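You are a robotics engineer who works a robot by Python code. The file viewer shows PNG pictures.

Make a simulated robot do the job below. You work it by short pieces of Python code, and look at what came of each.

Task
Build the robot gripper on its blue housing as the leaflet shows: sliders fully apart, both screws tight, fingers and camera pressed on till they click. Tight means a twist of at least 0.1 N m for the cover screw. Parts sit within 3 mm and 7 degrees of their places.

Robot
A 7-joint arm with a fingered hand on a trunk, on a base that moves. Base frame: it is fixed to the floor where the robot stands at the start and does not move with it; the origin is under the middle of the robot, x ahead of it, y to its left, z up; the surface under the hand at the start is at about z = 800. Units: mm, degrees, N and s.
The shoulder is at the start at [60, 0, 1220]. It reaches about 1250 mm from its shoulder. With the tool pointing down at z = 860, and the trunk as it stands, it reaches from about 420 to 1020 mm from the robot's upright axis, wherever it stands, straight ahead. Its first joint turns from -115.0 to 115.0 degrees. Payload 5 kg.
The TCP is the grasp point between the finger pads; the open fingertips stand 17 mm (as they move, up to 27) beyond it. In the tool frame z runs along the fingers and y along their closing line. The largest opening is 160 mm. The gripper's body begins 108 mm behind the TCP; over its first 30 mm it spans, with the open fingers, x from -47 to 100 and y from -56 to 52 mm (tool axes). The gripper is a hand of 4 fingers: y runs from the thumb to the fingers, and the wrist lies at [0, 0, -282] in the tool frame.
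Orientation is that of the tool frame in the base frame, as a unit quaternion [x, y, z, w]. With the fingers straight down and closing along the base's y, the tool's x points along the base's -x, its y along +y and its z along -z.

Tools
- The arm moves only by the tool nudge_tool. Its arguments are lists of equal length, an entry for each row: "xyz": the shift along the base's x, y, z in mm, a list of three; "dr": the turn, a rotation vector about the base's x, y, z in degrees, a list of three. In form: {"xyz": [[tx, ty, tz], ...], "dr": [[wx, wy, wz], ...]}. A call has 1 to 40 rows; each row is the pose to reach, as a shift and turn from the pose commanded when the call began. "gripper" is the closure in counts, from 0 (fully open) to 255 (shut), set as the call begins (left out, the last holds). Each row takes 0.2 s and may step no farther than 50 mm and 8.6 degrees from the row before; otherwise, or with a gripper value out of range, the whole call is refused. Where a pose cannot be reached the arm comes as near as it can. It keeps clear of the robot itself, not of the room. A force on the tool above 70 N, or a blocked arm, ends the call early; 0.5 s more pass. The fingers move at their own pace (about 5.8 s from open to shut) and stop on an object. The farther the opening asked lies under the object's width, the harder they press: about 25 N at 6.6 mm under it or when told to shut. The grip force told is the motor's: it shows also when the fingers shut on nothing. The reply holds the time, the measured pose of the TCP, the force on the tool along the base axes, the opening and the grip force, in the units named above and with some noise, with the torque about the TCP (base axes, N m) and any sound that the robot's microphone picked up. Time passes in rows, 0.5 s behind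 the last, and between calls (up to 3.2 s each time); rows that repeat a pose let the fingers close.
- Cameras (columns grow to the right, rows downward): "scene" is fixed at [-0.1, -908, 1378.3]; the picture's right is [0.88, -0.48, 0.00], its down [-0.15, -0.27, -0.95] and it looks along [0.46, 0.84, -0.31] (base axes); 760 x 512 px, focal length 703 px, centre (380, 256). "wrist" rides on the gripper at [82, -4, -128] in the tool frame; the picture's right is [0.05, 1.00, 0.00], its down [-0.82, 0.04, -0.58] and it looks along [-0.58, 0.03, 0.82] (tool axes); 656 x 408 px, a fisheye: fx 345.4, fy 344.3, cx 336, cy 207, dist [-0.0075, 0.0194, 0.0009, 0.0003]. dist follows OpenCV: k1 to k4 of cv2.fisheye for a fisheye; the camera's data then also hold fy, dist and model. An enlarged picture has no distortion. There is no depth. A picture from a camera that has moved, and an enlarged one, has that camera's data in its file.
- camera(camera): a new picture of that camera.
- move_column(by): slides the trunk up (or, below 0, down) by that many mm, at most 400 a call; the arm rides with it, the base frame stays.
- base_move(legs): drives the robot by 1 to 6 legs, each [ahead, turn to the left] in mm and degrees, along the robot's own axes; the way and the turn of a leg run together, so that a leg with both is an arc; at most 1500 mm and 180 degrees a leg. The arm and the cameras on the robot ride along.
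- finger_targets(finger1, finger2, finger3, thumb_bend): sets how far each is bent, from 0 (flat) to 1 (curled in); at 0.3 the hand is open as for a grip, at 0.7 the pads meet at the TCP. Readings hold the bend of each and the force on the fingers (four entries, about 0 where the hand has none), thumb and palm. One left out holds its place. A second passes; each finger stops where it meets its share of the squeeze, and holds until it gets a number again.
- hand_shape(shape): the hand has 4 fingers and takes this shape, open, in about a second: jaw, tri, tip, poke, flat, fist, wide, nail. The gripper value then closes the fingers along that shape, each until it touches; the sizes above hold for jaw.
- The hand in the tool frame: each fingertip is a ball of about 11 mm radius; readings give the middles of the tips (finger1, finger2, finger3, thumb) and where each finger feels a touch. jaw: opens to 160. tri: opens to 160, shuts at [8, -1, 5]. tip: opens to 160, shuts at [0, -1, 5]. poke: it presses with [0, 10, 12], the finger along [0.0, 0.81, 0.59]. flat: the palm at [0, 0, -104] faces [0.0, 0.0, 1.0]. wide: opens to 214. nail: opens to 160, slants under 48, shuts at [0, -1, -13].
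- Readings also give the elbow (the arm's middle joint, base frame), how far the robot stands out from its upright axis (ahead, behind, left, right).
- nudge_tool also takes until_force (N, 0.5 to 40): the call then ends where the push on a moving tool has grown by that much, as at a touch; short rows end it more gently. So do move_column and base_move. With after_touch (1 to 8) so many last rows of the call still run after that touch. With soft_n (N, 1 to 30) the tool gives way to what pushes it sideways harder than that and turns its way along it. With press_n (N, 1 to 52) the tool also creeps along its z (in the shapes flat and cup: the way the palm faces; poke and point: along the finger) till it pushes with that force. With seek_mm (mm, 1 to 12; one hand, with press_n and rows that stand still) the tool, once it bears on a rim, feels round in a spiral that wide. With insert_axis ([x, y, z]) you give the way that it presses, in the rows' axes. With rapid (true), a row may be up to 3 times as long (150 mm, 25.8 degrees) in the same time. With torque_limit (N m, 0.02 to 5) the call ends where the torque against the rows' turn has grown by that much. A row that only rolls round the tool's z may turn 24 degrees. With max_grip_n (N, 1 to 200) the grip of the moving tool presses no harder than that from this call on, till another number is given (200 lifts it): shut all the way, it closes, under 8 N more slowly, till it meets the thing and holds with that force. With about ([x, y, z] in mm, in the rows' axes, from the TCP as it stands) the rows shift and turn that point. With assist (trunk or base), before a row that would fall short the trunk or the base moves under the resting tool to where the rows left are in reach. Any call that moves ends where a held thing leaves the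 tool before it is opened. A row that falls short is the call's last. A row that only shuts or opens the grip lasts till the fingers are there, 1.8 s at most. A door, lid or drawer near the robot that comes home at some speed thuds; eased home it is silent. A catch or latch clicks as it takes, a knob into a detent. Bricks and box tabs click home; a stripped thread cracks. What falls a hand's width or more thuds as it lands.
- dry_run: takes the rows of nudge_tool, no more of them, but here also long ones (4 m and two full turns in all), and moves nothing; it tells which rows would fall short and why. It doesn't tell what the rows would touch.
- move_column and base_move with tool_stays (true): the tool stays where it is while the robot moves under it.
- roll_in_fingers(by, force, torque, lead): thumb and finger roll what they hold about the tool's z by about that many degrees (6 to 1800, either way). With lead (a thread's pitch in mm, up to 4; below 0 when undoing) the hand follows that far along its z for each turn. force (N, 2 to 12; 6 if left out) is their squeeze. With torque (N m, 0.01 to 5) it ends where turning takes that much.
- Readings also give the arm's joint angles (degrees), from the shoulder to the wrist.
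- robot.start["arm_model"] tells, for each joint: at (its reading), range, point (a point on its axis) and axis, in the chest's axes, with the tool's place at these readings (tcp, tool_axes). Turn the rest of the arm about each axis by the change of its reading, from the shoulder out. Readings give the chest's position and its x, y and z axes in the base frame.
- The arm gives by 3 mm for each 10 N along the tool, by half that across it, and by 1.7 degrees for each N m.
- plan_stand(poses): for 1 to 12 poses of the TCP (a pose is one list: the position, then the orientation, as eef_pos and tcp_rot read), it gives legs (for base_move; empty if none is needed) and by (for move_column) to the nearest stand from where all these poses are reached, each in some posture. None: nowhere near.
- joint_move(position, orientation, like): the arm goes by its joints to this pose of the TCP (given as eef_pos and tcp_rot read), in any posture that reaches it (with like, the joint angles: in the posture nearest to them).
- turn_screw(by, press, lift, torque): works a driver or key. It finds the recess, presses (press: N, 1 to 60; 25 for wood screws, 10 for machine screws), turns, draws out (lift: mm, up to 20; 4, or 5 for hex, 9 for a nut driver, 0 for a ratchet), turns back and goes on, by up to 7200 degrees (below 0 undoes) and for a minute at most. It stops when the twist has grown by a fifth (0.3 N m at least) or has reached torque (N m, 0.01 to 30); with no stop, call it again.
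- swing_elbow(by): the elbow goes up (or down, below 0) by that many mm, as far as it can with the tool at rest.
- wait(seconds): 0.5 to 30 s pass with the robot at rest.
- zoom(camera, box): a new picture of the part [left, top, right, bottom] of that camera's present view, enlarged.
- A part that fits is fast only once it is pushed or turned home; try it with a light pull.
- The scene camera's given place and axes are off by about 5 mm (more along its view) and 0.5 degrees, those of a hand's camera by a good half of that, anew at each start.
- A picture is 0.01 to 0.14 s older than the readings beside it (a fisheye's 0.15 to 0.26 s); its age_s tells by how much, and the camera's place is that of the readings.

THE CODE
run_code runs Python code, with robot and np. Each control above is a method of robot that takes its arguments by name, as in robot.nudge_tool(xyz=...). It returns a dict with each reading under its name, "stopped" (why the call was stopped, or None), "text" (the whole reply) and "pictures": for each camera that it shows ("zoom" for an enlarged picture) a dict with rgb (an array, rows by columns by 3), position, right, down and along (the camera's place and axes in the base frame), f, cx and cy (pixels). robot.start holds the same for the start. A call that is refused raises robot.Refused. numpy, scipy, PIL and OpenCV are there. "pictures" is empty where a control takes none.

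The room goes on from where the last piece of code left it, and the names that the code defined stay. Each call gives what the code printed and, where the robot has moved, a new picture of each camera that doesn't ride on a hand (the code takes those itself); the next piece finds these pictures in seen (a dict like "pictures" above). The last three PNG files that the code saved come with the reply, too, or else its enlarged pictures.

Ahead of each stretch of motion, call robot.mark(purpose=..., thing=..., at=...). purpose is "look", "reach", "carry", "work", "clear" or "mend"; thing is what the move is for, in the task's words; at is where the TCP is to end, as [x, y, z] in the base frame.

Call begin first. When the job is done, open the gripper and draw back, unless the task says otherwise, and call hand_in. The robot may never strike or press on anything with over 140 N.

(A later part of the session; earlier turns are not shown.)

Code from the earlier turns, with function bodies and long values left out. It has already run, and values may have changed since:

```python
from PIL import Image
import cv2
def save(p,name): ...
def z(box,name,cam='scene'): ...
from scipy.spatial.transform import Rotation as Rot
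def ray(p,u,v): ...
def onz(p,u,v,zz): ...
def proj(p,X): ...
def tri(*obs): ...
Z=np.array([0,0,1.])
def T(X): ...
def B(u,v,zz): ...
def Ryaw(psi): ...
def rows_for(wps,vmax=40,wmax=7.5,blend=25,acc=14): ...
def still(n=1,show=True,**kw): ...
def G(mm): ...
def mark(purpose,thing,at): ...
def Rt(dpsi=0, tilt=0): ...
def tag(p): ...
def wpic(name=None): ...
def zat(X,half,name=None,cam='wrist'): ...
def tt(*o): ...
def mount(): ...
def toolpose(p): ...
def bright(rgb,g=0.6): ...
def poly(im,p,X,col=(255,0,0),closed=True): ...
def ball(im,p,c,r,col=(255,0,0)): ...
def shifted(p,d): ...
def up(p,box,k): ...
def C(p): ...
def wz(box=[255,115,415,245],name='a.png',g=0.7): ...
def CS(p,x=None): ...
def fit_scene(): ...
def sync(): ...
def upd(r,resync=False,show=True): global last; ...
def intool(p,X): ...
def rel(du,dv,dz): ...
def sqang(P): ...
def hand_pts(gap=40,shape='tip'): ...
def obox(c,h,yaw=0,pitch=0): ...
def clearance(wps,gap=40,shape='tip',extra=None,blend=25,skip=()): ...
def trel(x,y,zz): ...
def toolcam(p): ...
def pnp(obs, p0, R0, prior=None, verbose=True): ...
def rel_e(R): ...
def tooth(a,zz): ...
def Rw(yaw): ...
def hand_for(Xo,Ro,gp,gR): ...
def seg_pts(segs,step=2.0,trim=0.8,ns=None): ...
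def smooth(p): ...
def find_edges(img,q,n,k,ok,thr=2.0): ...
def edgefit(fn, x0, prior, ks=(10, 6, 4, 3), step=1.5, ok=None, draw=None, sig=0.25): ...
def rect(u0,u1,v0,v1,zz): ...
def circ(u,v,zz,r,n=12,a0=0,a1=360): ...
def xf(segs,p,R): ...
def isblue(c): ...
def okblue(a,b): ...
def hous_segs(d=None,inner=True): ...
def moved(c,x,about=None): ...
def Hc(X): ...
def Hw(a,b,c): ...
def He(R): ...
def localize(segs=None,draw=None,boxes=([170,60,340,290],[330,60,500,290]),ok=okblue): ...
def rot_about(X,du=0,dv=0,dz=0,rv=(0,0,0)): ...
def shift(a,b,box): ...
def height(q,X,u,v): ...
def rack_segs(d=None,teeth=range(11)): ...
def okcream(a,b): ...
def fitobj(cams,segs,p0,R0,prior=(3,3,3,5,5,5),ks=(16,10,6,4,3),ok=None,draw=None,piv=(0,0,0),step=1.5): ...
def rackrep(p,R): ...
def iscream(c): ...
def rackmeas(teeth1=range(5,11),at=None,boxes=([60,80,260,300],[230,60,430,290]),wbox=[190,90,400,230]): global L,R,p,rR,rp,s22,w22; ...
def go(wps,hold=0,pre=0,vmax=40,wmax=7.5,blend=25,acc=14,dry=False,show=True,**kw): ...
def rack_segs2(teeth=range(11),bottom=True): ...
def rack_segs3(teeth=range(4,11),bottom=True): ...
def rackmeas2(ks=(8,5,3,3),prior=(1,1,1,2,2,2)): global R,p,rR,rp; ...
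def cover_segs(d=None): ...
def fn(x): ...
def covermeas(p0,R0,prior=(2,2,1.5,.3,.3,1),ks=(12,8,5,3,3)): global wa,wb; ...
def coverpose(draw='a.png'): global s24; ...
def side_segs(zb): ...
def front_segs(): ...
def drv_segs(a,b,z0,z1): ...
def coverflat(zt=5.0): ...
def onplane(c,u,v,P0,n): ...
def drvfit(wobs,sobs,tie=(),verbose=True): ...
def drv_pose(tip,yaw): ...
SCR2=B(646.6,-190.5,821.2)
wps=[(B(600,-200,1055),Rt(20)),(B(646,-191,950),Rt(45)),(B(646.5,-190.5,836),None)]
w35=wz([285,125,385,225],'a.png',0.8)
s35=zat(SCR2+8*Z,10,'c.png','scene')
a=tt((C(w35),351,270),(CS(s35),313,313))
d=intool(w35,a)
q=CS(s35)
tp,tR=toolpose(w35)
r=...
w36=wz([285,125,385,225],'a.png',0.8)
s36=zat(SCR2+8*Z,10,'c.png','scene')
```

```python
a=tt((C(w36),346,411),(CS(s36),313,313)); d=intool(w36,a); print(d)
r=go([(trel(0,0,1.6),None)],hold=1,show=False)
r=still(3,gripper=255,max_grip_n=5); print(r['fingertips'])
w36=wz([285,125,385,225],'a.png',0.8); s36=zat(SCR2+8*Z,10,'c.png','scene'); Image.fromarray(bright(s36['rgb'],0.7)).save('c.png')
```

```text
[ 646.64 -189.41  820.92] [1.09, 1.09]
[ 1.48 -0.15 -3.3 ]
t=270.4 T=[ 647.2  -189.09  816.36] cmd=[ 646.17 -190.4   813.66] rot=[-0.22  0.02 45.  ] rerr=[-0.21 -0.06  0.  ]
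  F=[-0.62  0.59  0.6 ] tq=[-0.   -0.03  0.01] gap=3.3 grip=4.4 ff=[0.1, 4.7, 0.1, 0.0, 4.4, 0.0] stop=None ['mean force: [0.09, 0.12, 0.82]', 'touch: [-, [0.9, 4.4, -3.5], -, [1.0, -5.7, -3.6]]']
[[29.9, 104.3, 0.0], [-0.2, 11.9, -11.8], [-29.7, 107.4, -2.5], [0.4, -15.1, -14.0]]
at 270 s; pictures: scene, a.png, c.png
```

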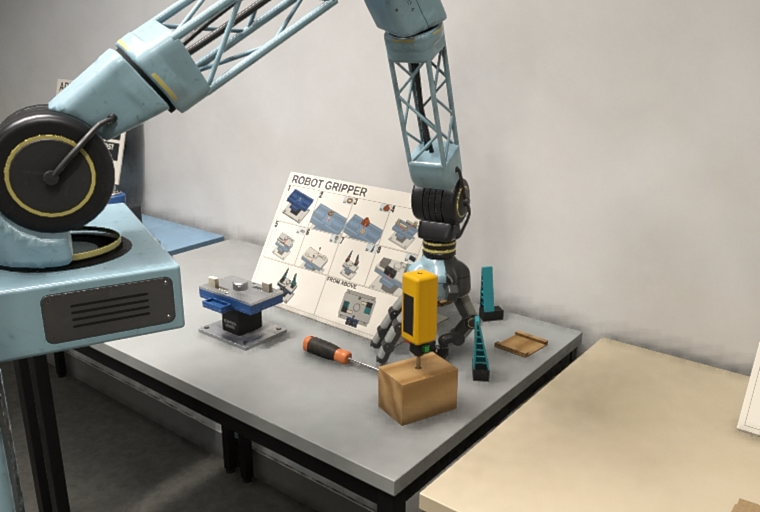

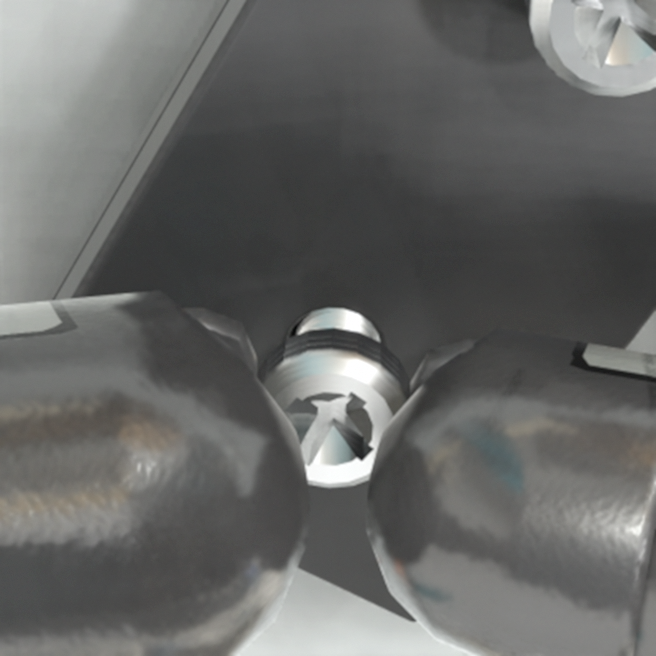

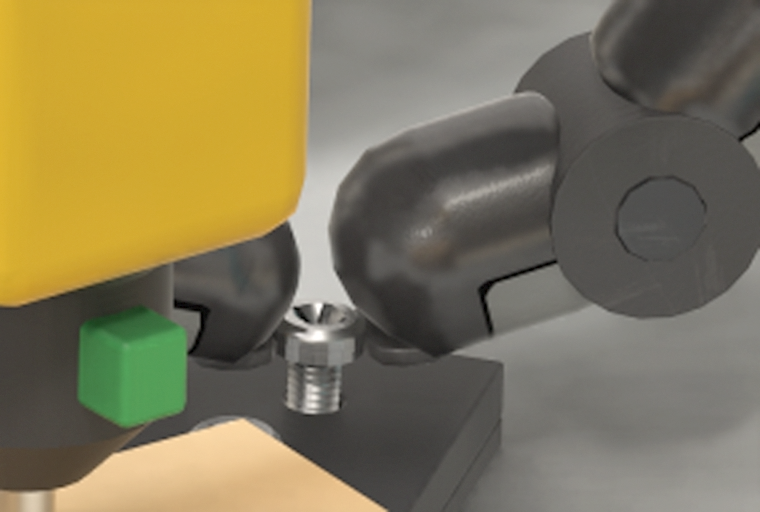

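```python
mark('carry','screw',Hw(35.4,0,15))
r=go([(rel(0,0,16),None)],vmax=3,acc=1,hold=2); print(r['fingertips'])
w37=wz([285,125,385,225],'a.png',0.8); s37=zat(SCR2+8*Z,10,'c.png','scene'); Image.fromarray(bright(s37['rgb'],0.7)).save('c.png')
```

```text
t=272.6 T=[ 647.31 -190.17  831.12] cmd=[ 646.17 -190.4   829.66] rot=[-0.16  0.16 45.13] rerr=[-0.2   0.08  0.13]
  F=[-0.18  0.08  0.2 ] tq=[-0.   -0.01  0.01] gap=3.3 grip=5.3 ff=[0.0, 4.1, 0.0, 0.0, 4.1, 0.0] stop=None ['mean force: [-0.39, -0.22, 0.12]', 'touch: [-, [0.8, 3.5, -3.2], -, [1.2, -5.0, -1.4]]']
[[30.5, 100.0, 2.0], [-0.2, 11.9, -11.8], [-30.4, 100.0, 2.0], [0.4, -15.1, -14.0]]
at 273 s; pictures: scene, a.png, c.png
```

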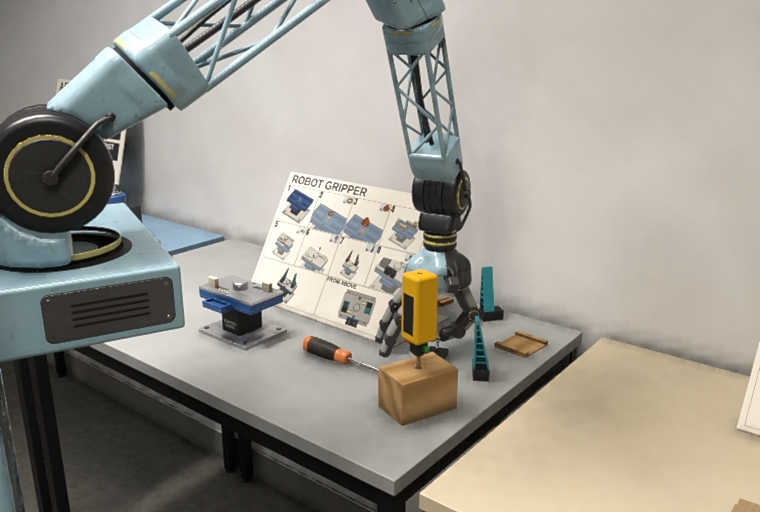

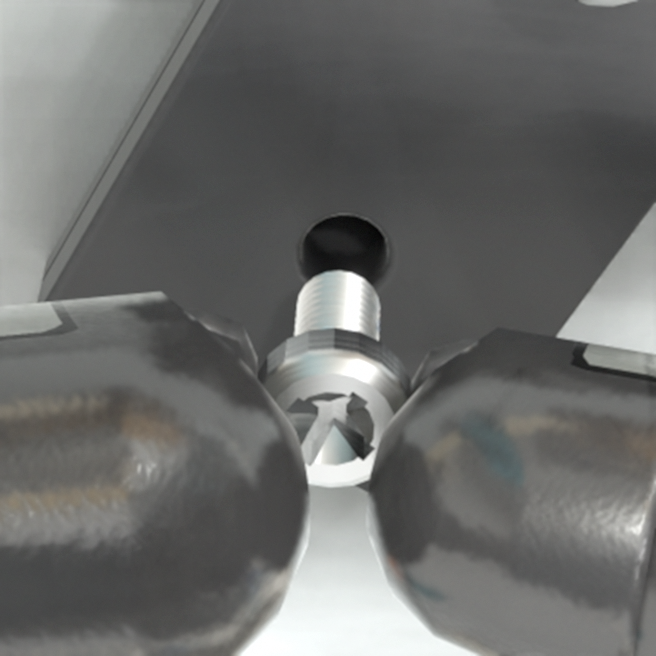

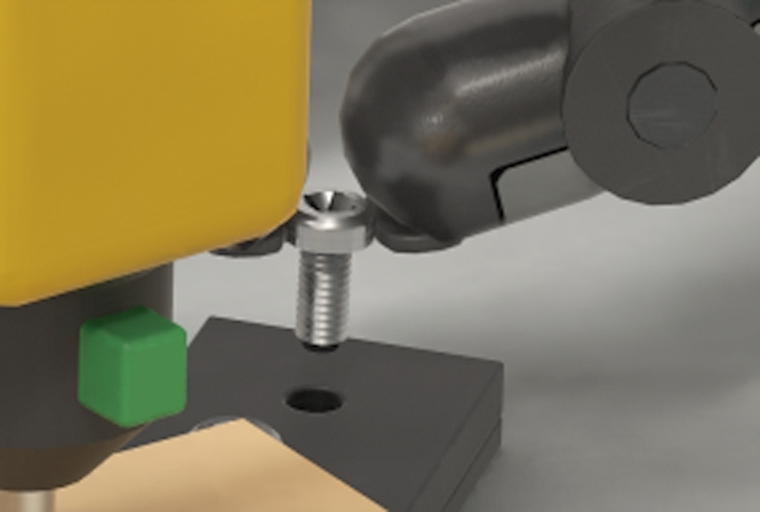

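```python
SP=np.array([1.0,0.0,13.3])
hR=Rt(14); hp=Hw(35.4,-0.6,10.5)-hR.apply(SP)
wps=[(rel(-5,0,60),None),(B(575,-110,955),Rt(35)),(hp+B(0,-50,50),hR),(hp+25*Z,None),(hp,None)]
clearance(wps,gap=10,blend=30,skip=('screws',))
r=go(wps,vmax=28,acc=6,blend=30,hold=3); print(r['fingertips'])
def top_segs(e=(0,-0.8,0.17)):
    return [tuple(s) for s in xf(cover_segs(),np.array([e[0],e[1],4.8]),Rot.from_euler('z',e[2],degrees=True))]
w38=wz([285,115,385,215],'a.png',1); s38=zat(Hw(35,0,15),10,'c.png','scene'); Image.fromarray(bright(s38['rgb'],0.8)).save('c.png'); W38=wpic('b.png')
```

```text
clr hous (np.float64(5.5), [534.0, 173.0, 912.0], [0.0, 16.0, 6.0])
  clr table (np.float64(17.6), [646.0, -190.0, 836.0], [0.0, 16.0, 6.0])
  clr leaf (np.float64(29.1), [646.0, -190.0, 836.0], [-30.0, 108.0, -2.0])
  clr foot (np.float64(31.7), [646.0, -190.0, 836.0], [-30.0, 108.0, -2.0])
  clr f1 (np.float64(36.6), [646.0, -190.0, 836.0], [28.0, -36.0, -122.0])
t=277.7 T=[533.36 173.77 912.35] cmd=[533.58 173.01 911.54] rot=[ 0.2   0.01 14.3 ] rerr=[0.2  0.04 0.3 ]
  F=[-0.29 -0.42 -0.1 ] tq=[ 0.03 -0.03  0.02] gap=3.3 grip=4.5 ff=[0.0, 4.0, 0.0, 0.1, 3.9, 0.1] stop=None ['mean force: [0.05, -0.04, -0.15]', 'touch: [-, [0.7, 4.1, -2.6], -, [0.8, -6.6, -3.2]]']
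[[30.5, 100.0, 2.0], [-0.2, 11.9, -11.8], [-29.9, 100.7, 2.2], [0.4, -15.1, -14.0]]
at 278 s; pictures: scene, a.png, c.png, b.png
```

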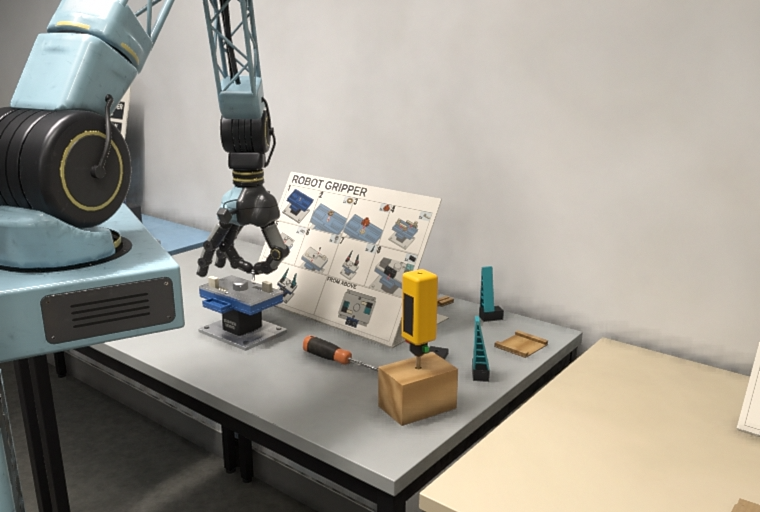

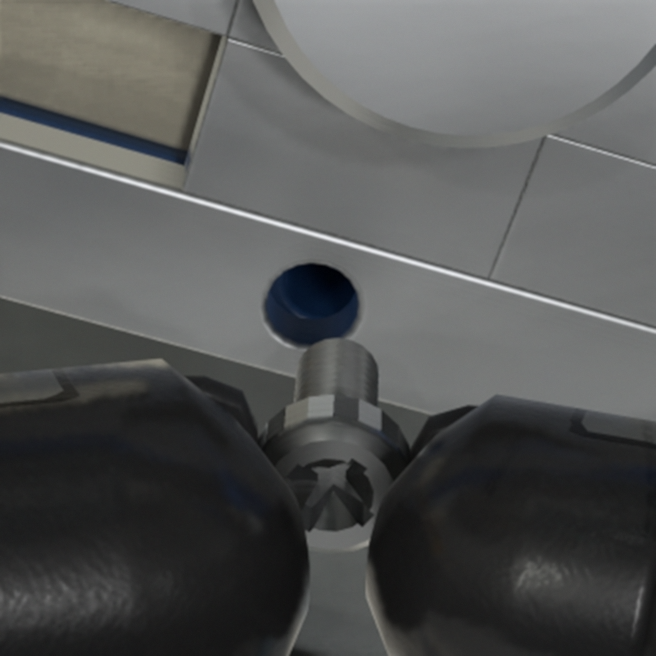

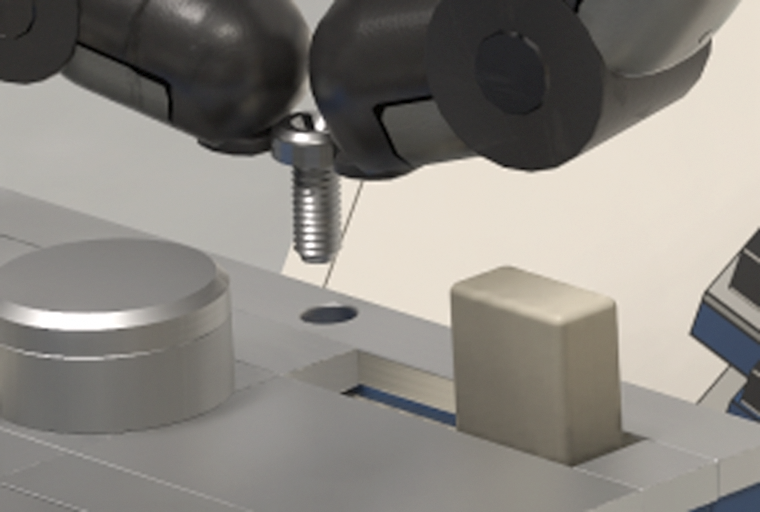

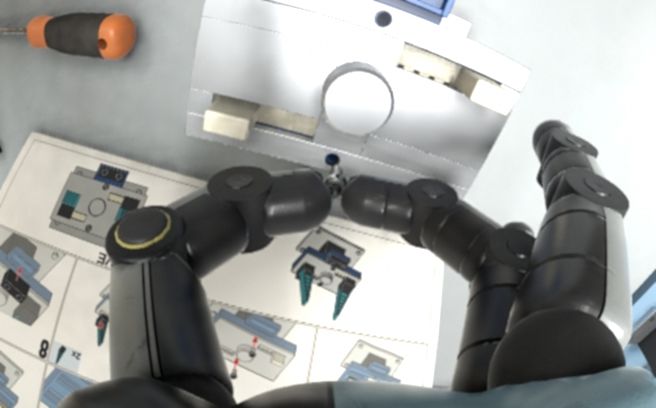

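```python
a=tt((C(w38),311,305),(CS(s38),329,313)); b=tt((C(w38),339,373),(CS(s38),316,250)); c=tt((C(w38),333,494),(CS(s38),315,125)); print(T(a-b),Hc(a),intool(w38,b),intool(w38,c))
wf=wz([355,0,415,50],'a.png',0.6)
im=cv2.resize(bright(wf['rgb'],0.6)[150:400,190:440],None,fx=3,fy=3,interpolation=cv2.INTER_CUBIC); Image.fromarray(im).save('b.png')
im=cv2.resize(bright(w38['rgb'],0.5)[230:400,230:400],None,fx=4,fy=4,interpolation=cv2.INTER_CUBIC); Image.fromarray(im).save('c.png')
```

```text
[531.87 171.52 893.03] [0.2, 0.2]
[532.71 174.07 900.61] [0.08, 0.08]
[533.09 173.59 917.05] [0.2, 0.2]
[-0.84 -2.55 -7.59] [34.66 -1.85  5.28] [ 0.56  0.42 11.74] [ 0.31 -0.09 -4.7 ]
at 278 s; pictures: a.png, b.png, c.png
```

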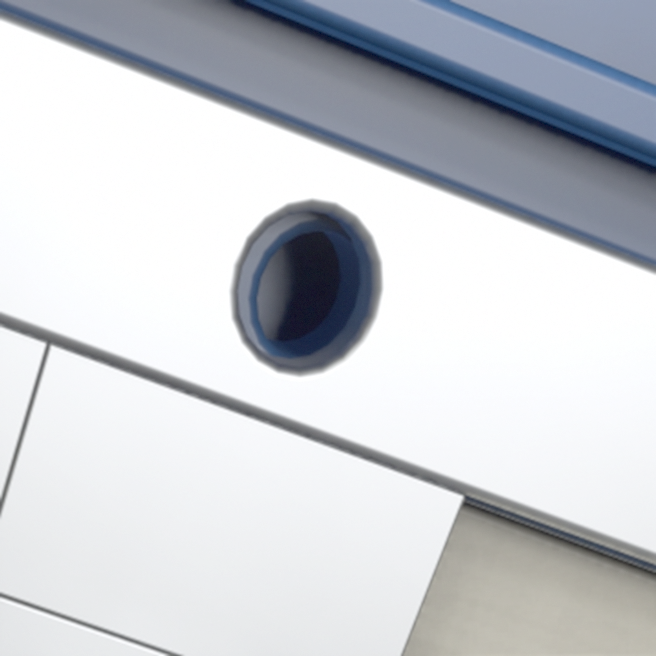

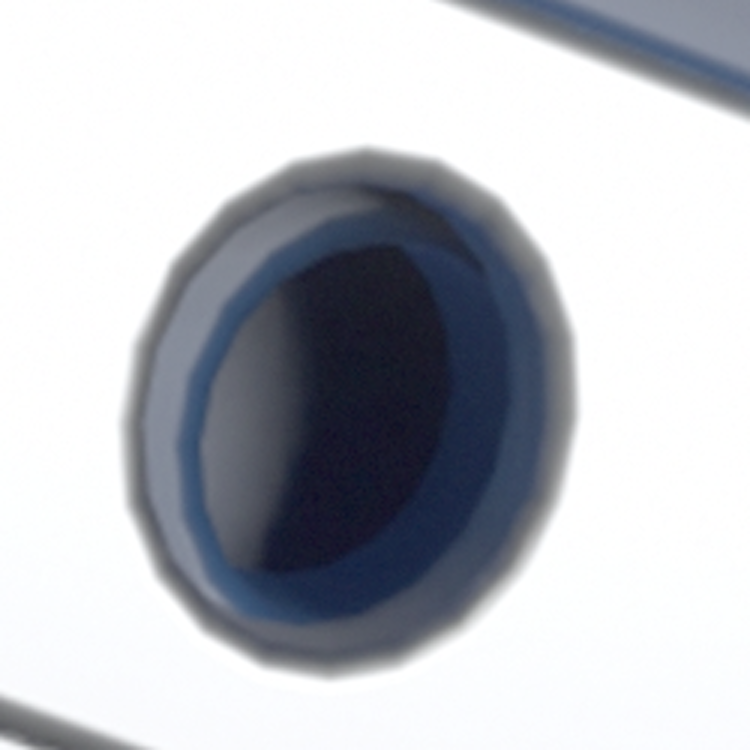

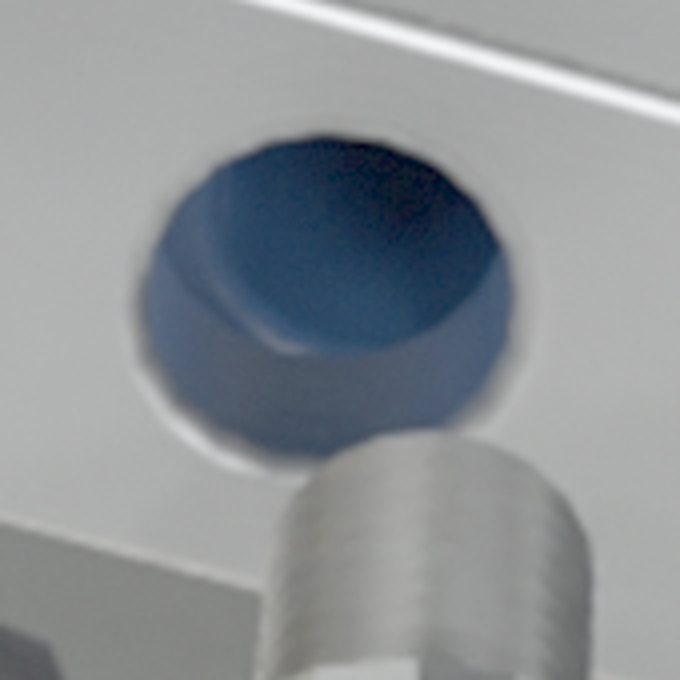

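```python
r=go([(rel(-0.8,-2.4,-2),None),(rel(-0.8,-2.4,-5.3),None)],vmax=2,acc=1.2,blend=0,hold=3)
w39=wz([285,115,385,215],'a.png',0.7); s39=zat(Hw(35,0,15),10,'c.png','scene'); Image.fromarray(bright(s39['rgb'],0.8)).save('c.png')
print(shift(s38,s39,(270,110,345,240)),shift(w38,w39,(150,20,600,215)))
```

```text
t=279.4 T=[534.28 170.35 906.5 ] cmd=[532.78 170.61 906.24] rot=[ 0.17 -0.03 14.33] rerr=[ 0.17 -0.01  0.33]
  F=[0.49 0.12 0.5 ] tq=[-0.03  0.01  0.01] gap=2.9 grip=4.0 ff=[0.0, 3.9, 0.0, 0.1, 4.5, 0.1] stop=None ['mean force: [0.22, -0.03, 0.37]', 'touch: [-, [1.2, 4.0, -2.8], -, [0.0, -6.7, -1.9]]']
(array([15.25, 49.09], dtype=float32), 0.7836428880691528) (array([35.36, 42.51], dtype=float32), 0.931050181388855)
at 279 s; pictures: scene, a.png, c.png
```

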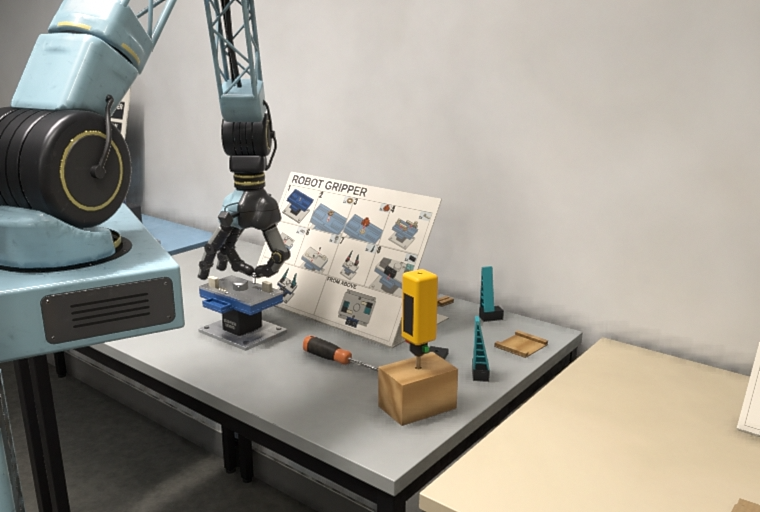

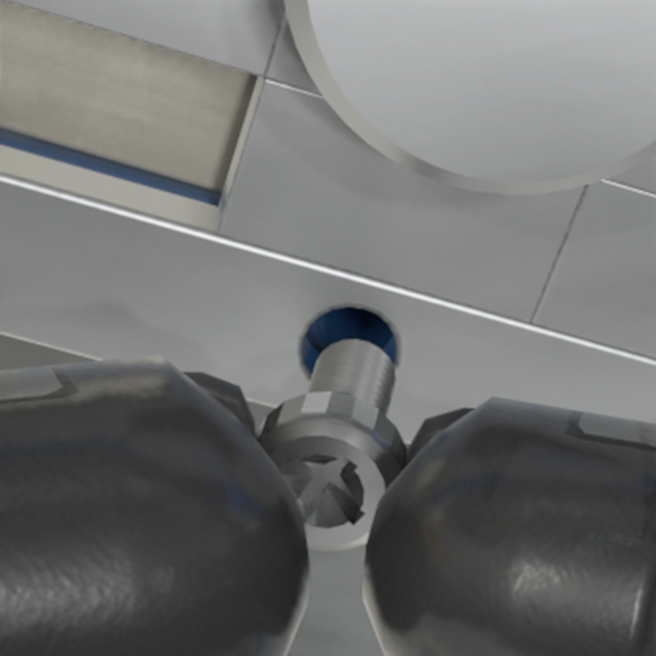

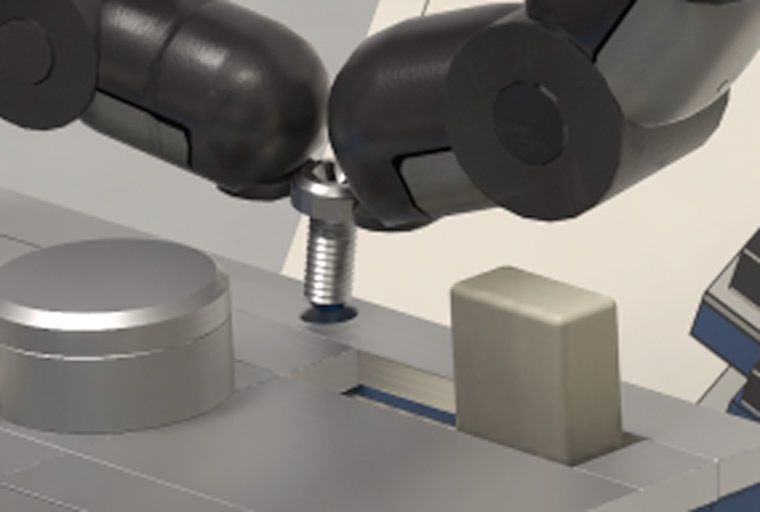

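```python
a=tt((C(w39),350,346),(CS(s39),329,313)); b=tt((C(w39),356,374),(CS(s39),326,292)); c=tt((C(w39),328,491),(CS(s39),333,173)); d=T(a-b); d2=T(a-c); print(d,d2)
r=go([(rel(d[0],d[1],-0.4),None),(rel(d[0],d[1],-3),None),(rel(d2[0],d2[1],-6.0),None)],vmax=1.5,acc=1.2,blend=0,hold=2); print(r['fingertips'])
w39=wz([285,115,385,215],'a.png',0.7); s39=zat(Hw(35,0,15),10,'c.png','scene'); Image.fromarray(bright(s39['rgb'],0.8)).save('c.png')
```

```text
[531.86 171.09 893.25] [0.1, 0.1]
[532.47 171.86 895.77] [0.28, 0.28]
[532.97 169.9  911.82] [0.32, 0.32]
[-0.6  -0.77 -2.51] [ -1.11   1.2  -18.57]
t=281.1 T=[532.56 172.27 900.15] cmd=[531.67 171.8  900.24] rot=[ 0.29 -0.04 14.37] rerr=[ 0.29 -0.01  0.37]
  F=[-0.14 -0.59  0.2 ] tq=[0.04 0.01 0.01] gap=2.9 grip=5.1 ff=[0.0, 3.6, 0.0, 0.1, 3.7, 0.0] stop=None ['mean force: [0.19, -0.16, -0.4]', 'touch: [-, [2.8, 3.5, -3.3], -, [3.0, -6.3, -1.5]]']
[[30.5, 100.0, 2.0], [-0.1, 10.5, -12.3], [-30.2, 99.5, 1.7], [-0.7, -14.5, -13.1]]
at 281 s; pictures: scene, a.png, c.png
```

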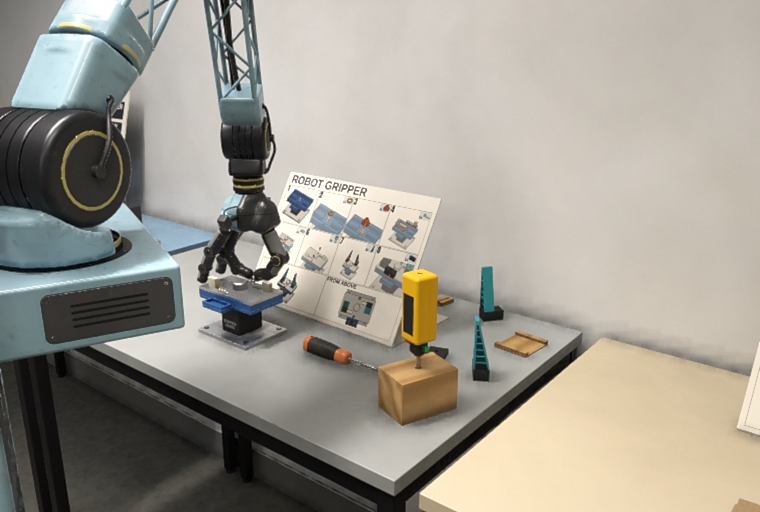

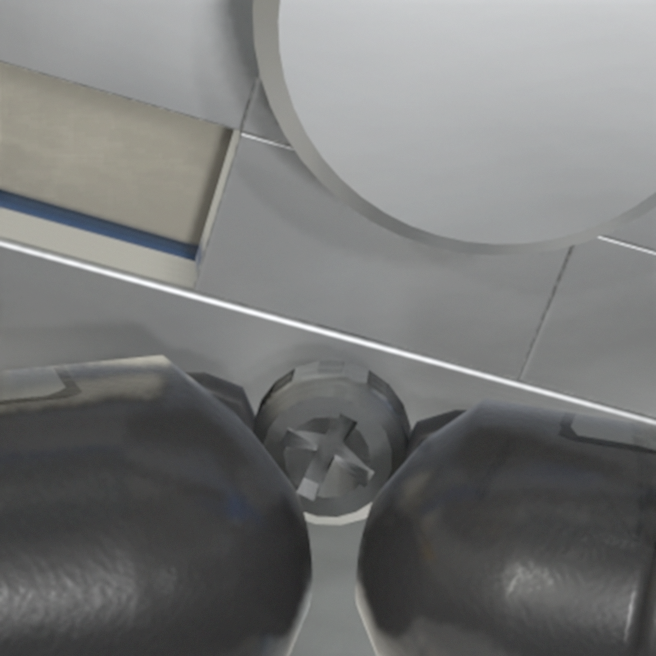

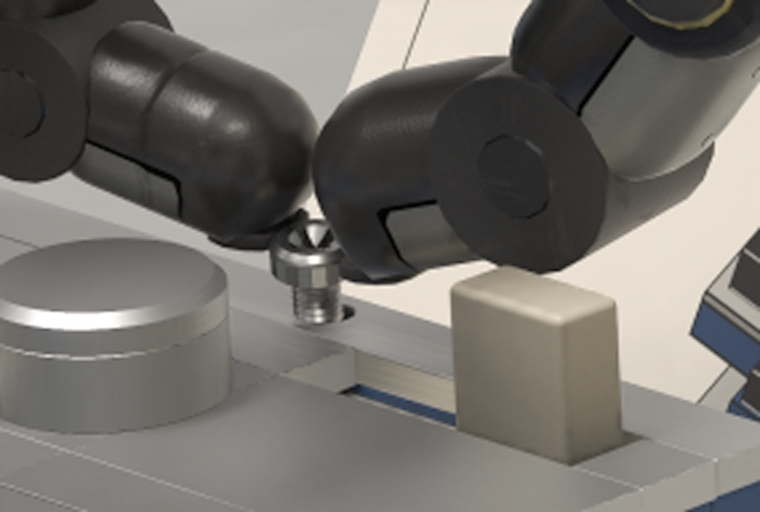

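```python
mark('clear','screw',Hw(35,0,60))
r=still(1,gripper=G(13),max_grip_n=200); print(r['fingertips'])
w39=wz([285,115,385,215],'a.png',0.7); s39=zat(Hw(35,0,15),10,'c.png','scene'); Image.fromarray(bright(s39['rgb'],0.8)).save('c.png')
```

```text
t=282.6 T=[532.58 172.39 900.25] cmd=[531.67 171.8  900.24] rot=[ 0.3  -0.04 14.38] rerr=[ 0.3  -0.    0.38]
  F=[-0.5   0.11 -0.1 ] tq=[ 0.03  0.02 -0.01] gap=13.2 grip=0.0 ff=[0.1, 0.1, 0.0, 0.0, 0.0, 0.0] stop=None ['mean force: [0.29, -0.13, 0.14]']
[[30.0, 119.8, -9.9], [-0.4, 17.0, -12.3], [-29.8, 124.2, -14.8], [0.4, -18.6, -14.0]]
at 283 s; pictures: scene, a.png, c.png
```

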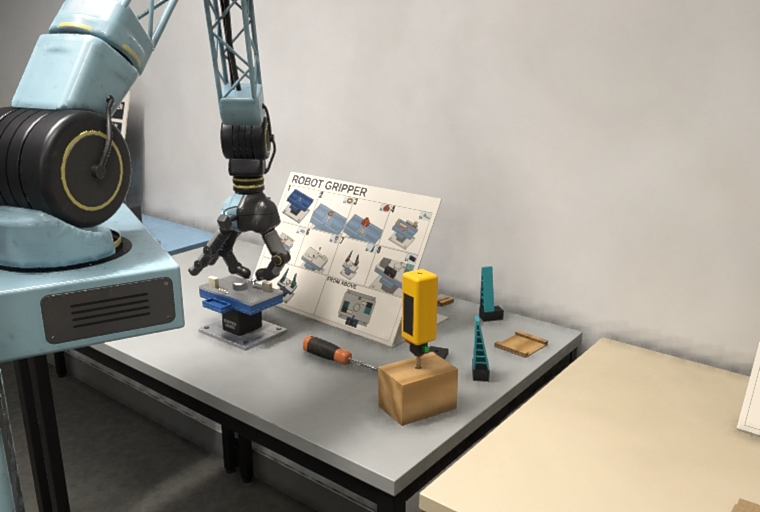

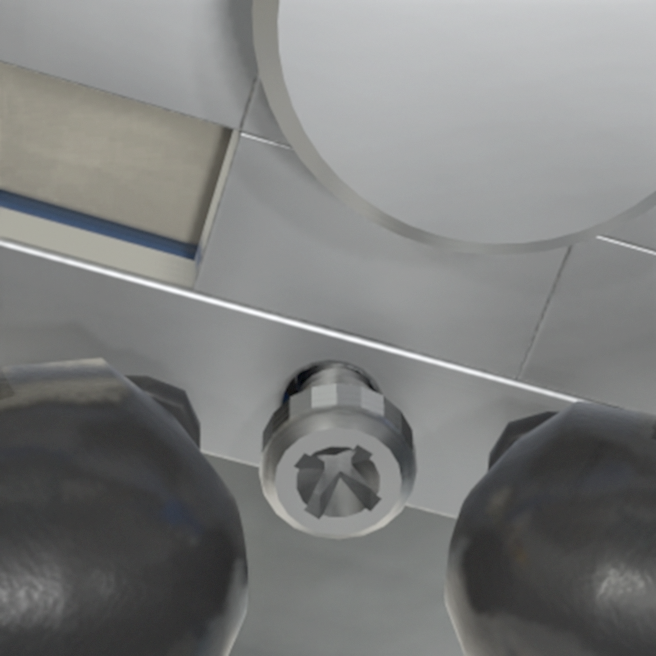

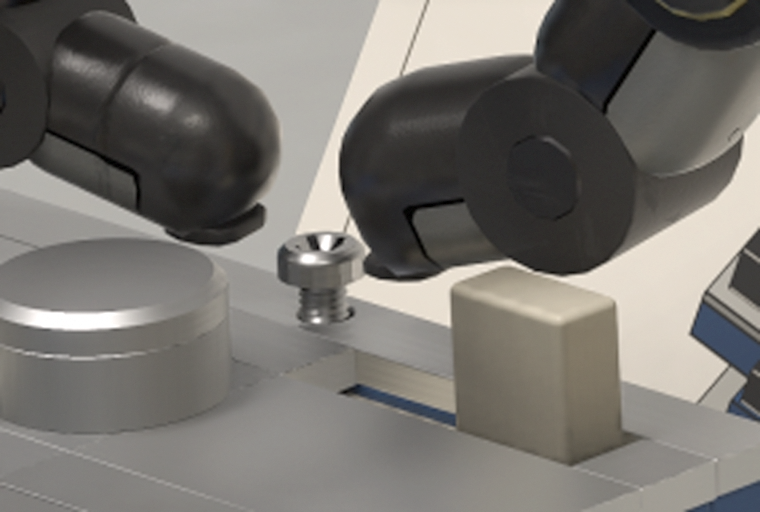

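```python
XB=tt((C(w39),338,483),(CS(s39),324,243)); print(Hc(XB))
SCR1=B(615.7,-201,821.2)
mark('reach','screw',SCR1-4*Z)
wps=[(rel(0,0,45),None),(B(570,-60,960),Rt(28)),(B(613,-195,900),Rt(32)),(B(615.3,-201,835),None)]
clearance(wps,gap=12,blend=30,skip=('screws','hous'))
r=go(wps,vmax=36,acc=9,blend=30,gripper=G(13),hold=3); print(r['fingertips'])
w35=wz([285,125,385,225],'a.png',0.8); s35=zat(SCR1+8*Z,10,'c.png','scene'); sB=zat(Hw(0,0,10),16,'b.png','scene')
```

```text
[533.16 172.97 901.68] [0.03, 0.03]
[35.95 -0.39 13.93]
  clr f1 (np.float64(-0.5), [615.0, -201.0, 835.0], [0.0, -62.0, -55.0])
  clr table (np.float64(17.0), [615.0, -201.0, 835.0], [0.0, 17.0, 6.0])
  clr drv (np.float64(31.8), [613.0, -195.0, 887.0], [85.0, -4.0, -131.0])
  clr leaf (np.float64(34.9), [615.0, -201.0, 835.0], [-30.0, 108.0, -2.0])
  clr foot (np.float64(36.3), [615.0, -201.0, 835.0], [-30.0, 108.0, -2.0])
t=286.8 T=[ 617.35 -200.4   836.59] cmd=[ 615.3 -201.   835. ] rot=[-0.06  0.15 32.11] rerr=[-0.1   0.13  0.11]
  F=[-0.2  0.3  0.3] tq=[-0.02  0.01 -0.03] gap=13.3 grip=0.2 ff=[0.0, 0.1, 0.1, 0.0, 0.0, 0.0] stop=None ['mean force: [-0.04, -0.24, 0.13]']
[[30.1, 124.9, -15.4], [-0.4, 17.0, -12.3], [-30.0, 124.0, -14.7], [0.4, -18.6, -14.0]]
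at 287 s; pictures: scene, a.png, c.png, b.png
```

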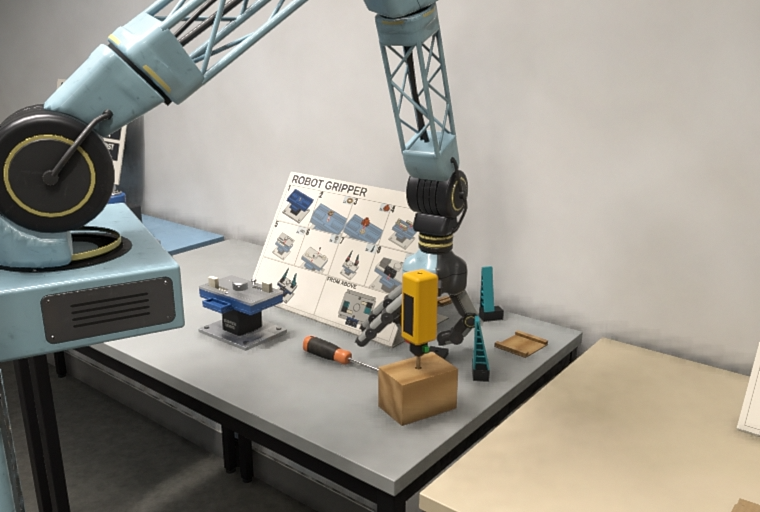

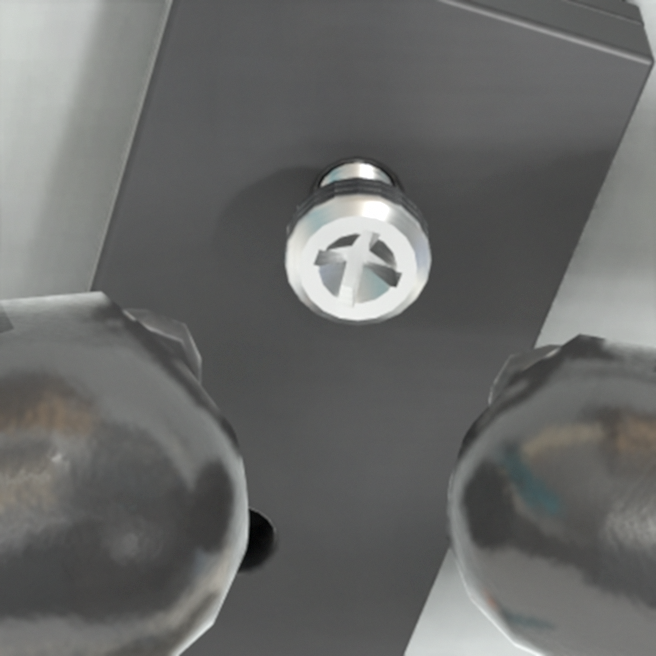

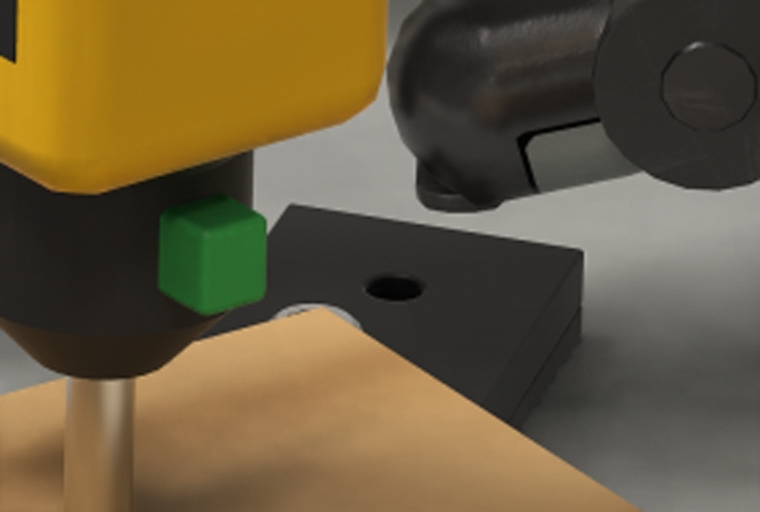

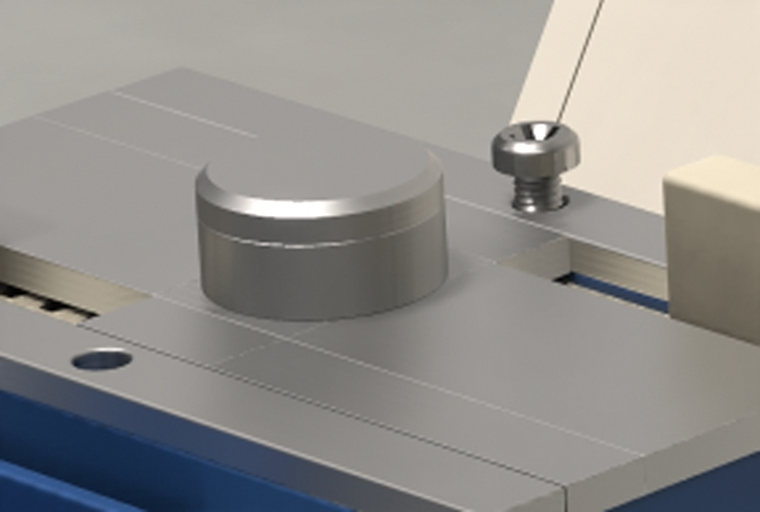

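```python
d=onz(toolcam(w35),358,267,17.6); print(d)
r=go([(trel(d[0]+0.2,d[1]-0.2,8),None),(trel(d[0]+0.2,d[1]-0.2,21.6),None)],vmax=6,acc=2.5,blend=4,hold=3); print(r['fingertips'])
w36=wz([285,125,385,225],'a.png',0.8); s36=zat(SCR1+8*Z,10,'c.png','scene'); Image.fromarray(bright(s36['rgb'],0.7)).save('c.png'); W36=wpic('b.png')
print(proj(toolcam(w36),[[0,0,-4],[1,0,-4]]))
```

```text
[ 0.8   1.86 17.6 ]
t=288.7 T=[ 615.57 -199.03  814.13] cmd=[ 613.57 -200.12  813.4 ] rot=[-0.02  0.14 32.06] rerr=[-0.05  0.13  0.06]
  F=[ 0.  0. -1.] tq=[0.01 0.02 0.02] gap=13.3 grip=0.0 ff=[0.0, 0.0, 0.0, 0.1, 0.1, 0.1] stop=None ['mean force: [0.19, -0.4, -0.17]']
[[30.1, 124.9, -15.4], [-0.4, 17.0, -12.3], [-30.0, 124.0, -14.7], [0.4, -18.6, -14.0]]
[[332.48 428.45]
 [333.23 415.91]]
at 289 s; pictures: scene, a.png, c.png, b.png
```

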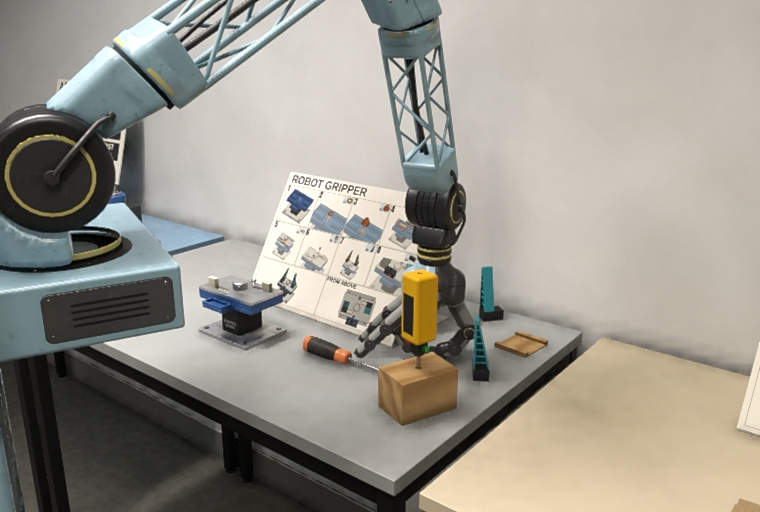

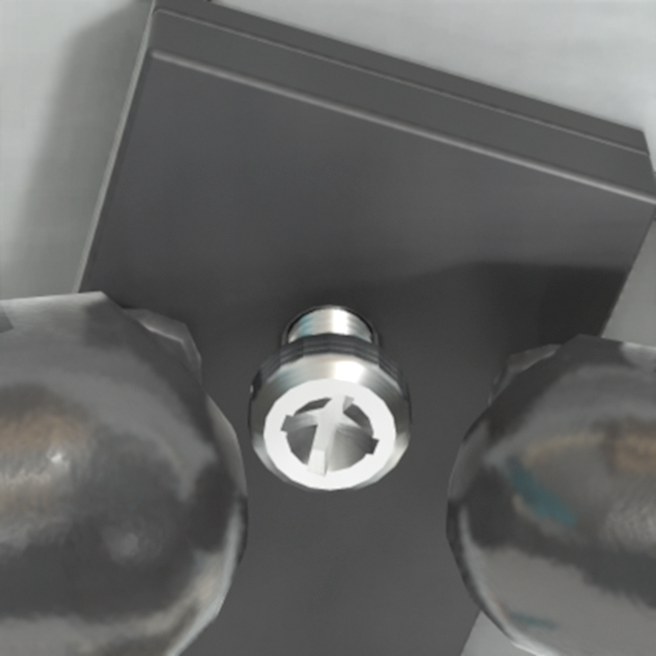

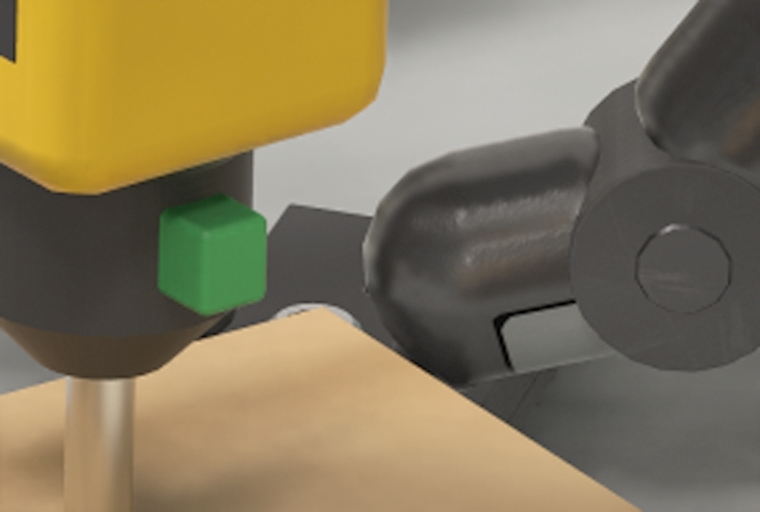

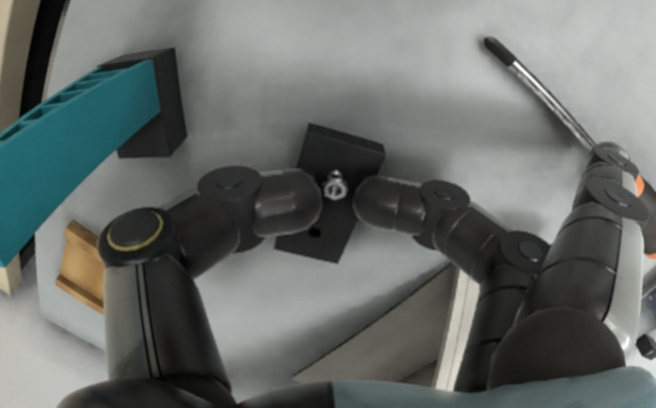

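```python
r=go([(trel(0.5,-0.2,-1.2),None)],hold=1,show=False)
r=still(3,gripper=255,max_grip_n=4); print(r['fingertips'])
w36=wz([285,125,385,225],'b.png',0.8)
mark('carry','screw',Hw(-35.4,0,12))
r=go([(rel(0,0,16),None)],vmax=3,acc=1,hold=2); print(r['fingertips'])
w37=wz([285,125,385,225],'a.png',0.8); s37=zat(SCR1+8*Z,10,'c.png','scene'); Image.fromarray(bright(s37['rgb'],0.7)).save('c.png')
```

```text
t=290.9 T=[ 614.95 -200.43  816.1 ] cmd=[ 613.25 -200.56  814.6 ] rot=[ 0.13  0.13 32.08] rerr=[0.09 0.16 0.08]
  F=[-0.05 -0.63  2.5 ] tq=[-0.04  0.02  0.  ] gap=3.7 grip=3.5 ff=[0.1, 4.9, 0.0, 0.0, 5.1, 0.1] stop=None ['mean force: [-0.05, -0.04, 1.9]', 'touch: [-, [0.5, 4.2, -4.2], -, [0.6, -6.1, -2.7]]']
[[29.9, 108.7, -1.3], [0.0, 11.7, -12.2], [-29.7, 111.9, -4.6], [0.3, -15.0, -13.7]]
t=293.1 T=[ 614.17 -199.91  831.16] cmd=[ 613.25 -200.56  830.6 ] rot=[-0.09  0.16 32.07] rerr=[-0.13  0.13  0.07]
  F=[ 0.34 -0.47 -0.3 ] tq=[-0.01 -0.01  0.  ] gap=3.0 grip=4.0 ff=[0.0, 3.6, 0.0, 0.0, 3.7, 0.0] stop=None ['mean force: [-0.24, 0.04, 0.17]', 'touch: [-, [0.6, 4.5, -3.3], -, [0.9, -6.5, -3.4]]']
[[29.4, 104.7, -0.6], [0.0, 11.7, -12.2], [-29.9, 105.0, -1.5], [0.3, -15.0, -13.7]]
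at 293 s; pictures: scene, b.png, a.png, c.png
```

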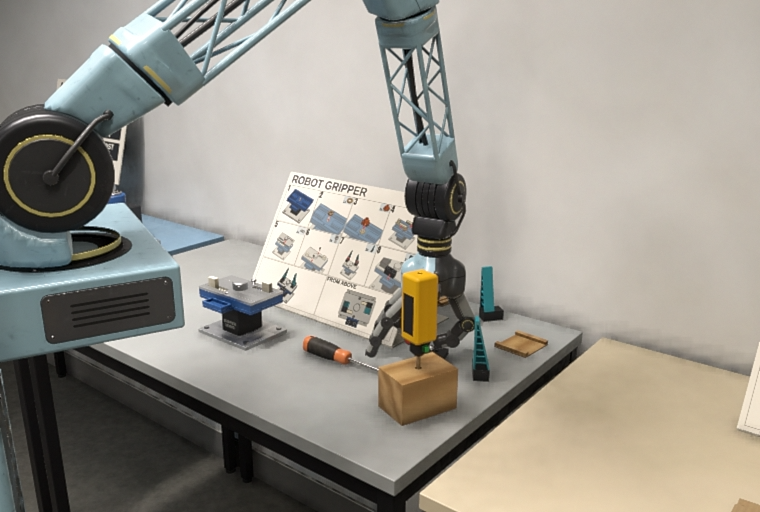

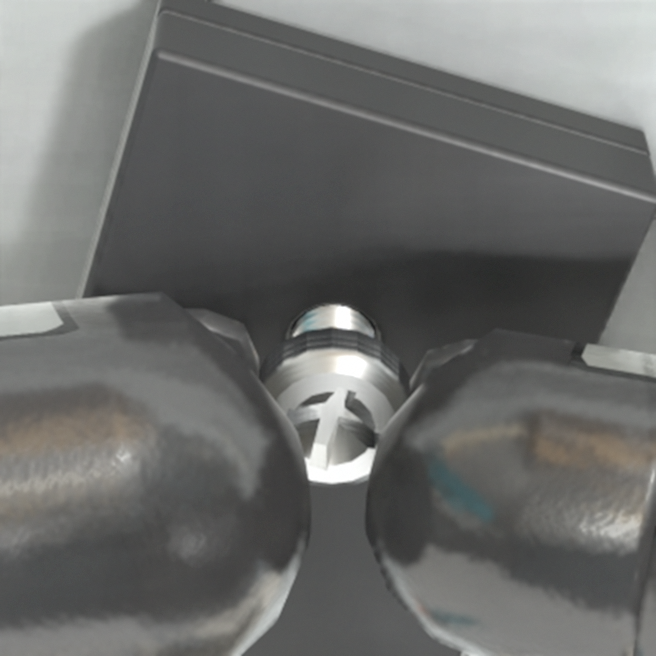

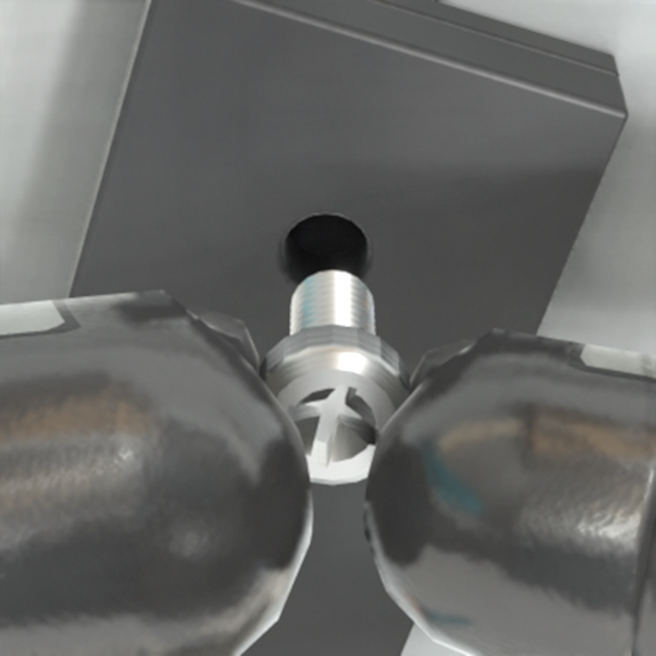

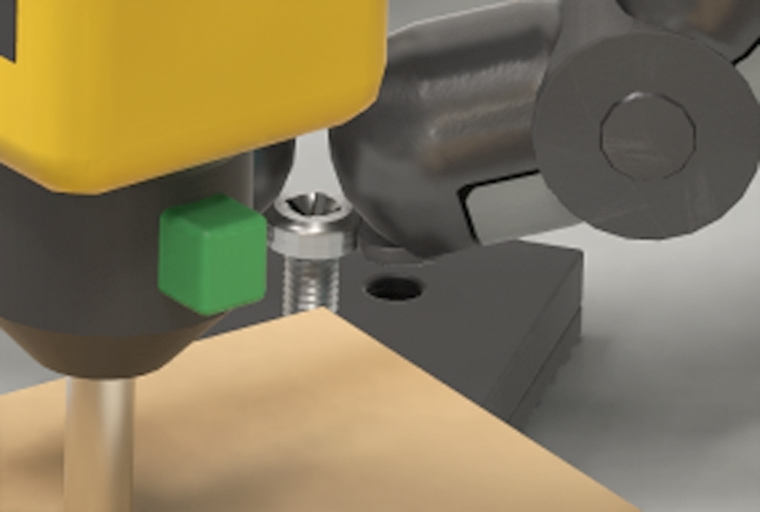

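```python
SP=np.array([0.6,0.2,13.3])
hR=Rt(15); hp=Hw(-35.6,-1.6,8.5)-hR.apply(SP)
wps=[(rel(-3,3,60),None),(B(530,-70,950),Rt(26)),(hp+B(0,-45,40),hR),(hp+18*Z,None),(hp,None)]
r=go(wps,vmax=30,acc=7,blend=30,hold=3); print(r['fingertips'])
w38=wz([285,115,385,215],'a.png',0.8); s38=zat(Hw(-35,0,15),10,'c.png','scene'); Image.fromarray(bright(s38['rgb'],0.8)).save('c.png')
```

```text
t=297.8 T=[464.25 171.99 910.45] cmd=[462.24 172.04 909.54] rot=[ 0.02 -0.02 15.26] rerr=[ 0.02 -0.02  0.26]
  F=[1.33 1.06 0.1 ] tq=[ 0.02 -0.04  0.01] gap=2.5 grip=3.8 ff=[0.0, 3.0, 0.1, 0.1, 3.1, 0.1] stop=None ['mean force: [-0.01, 0.13, -0.28]', 'touch: [-, [0.6, 5.1, -3.2], -, [2.0, -6.2, -1.4]]']
[[29.4, 104.7, -0.6], [0.0, 12.3, -11.2], [-29.9, 105.0, -1.5], [-0.5, -14.1, -13.9]]
at 298 s; pictures: scene, a.png, c.png
```

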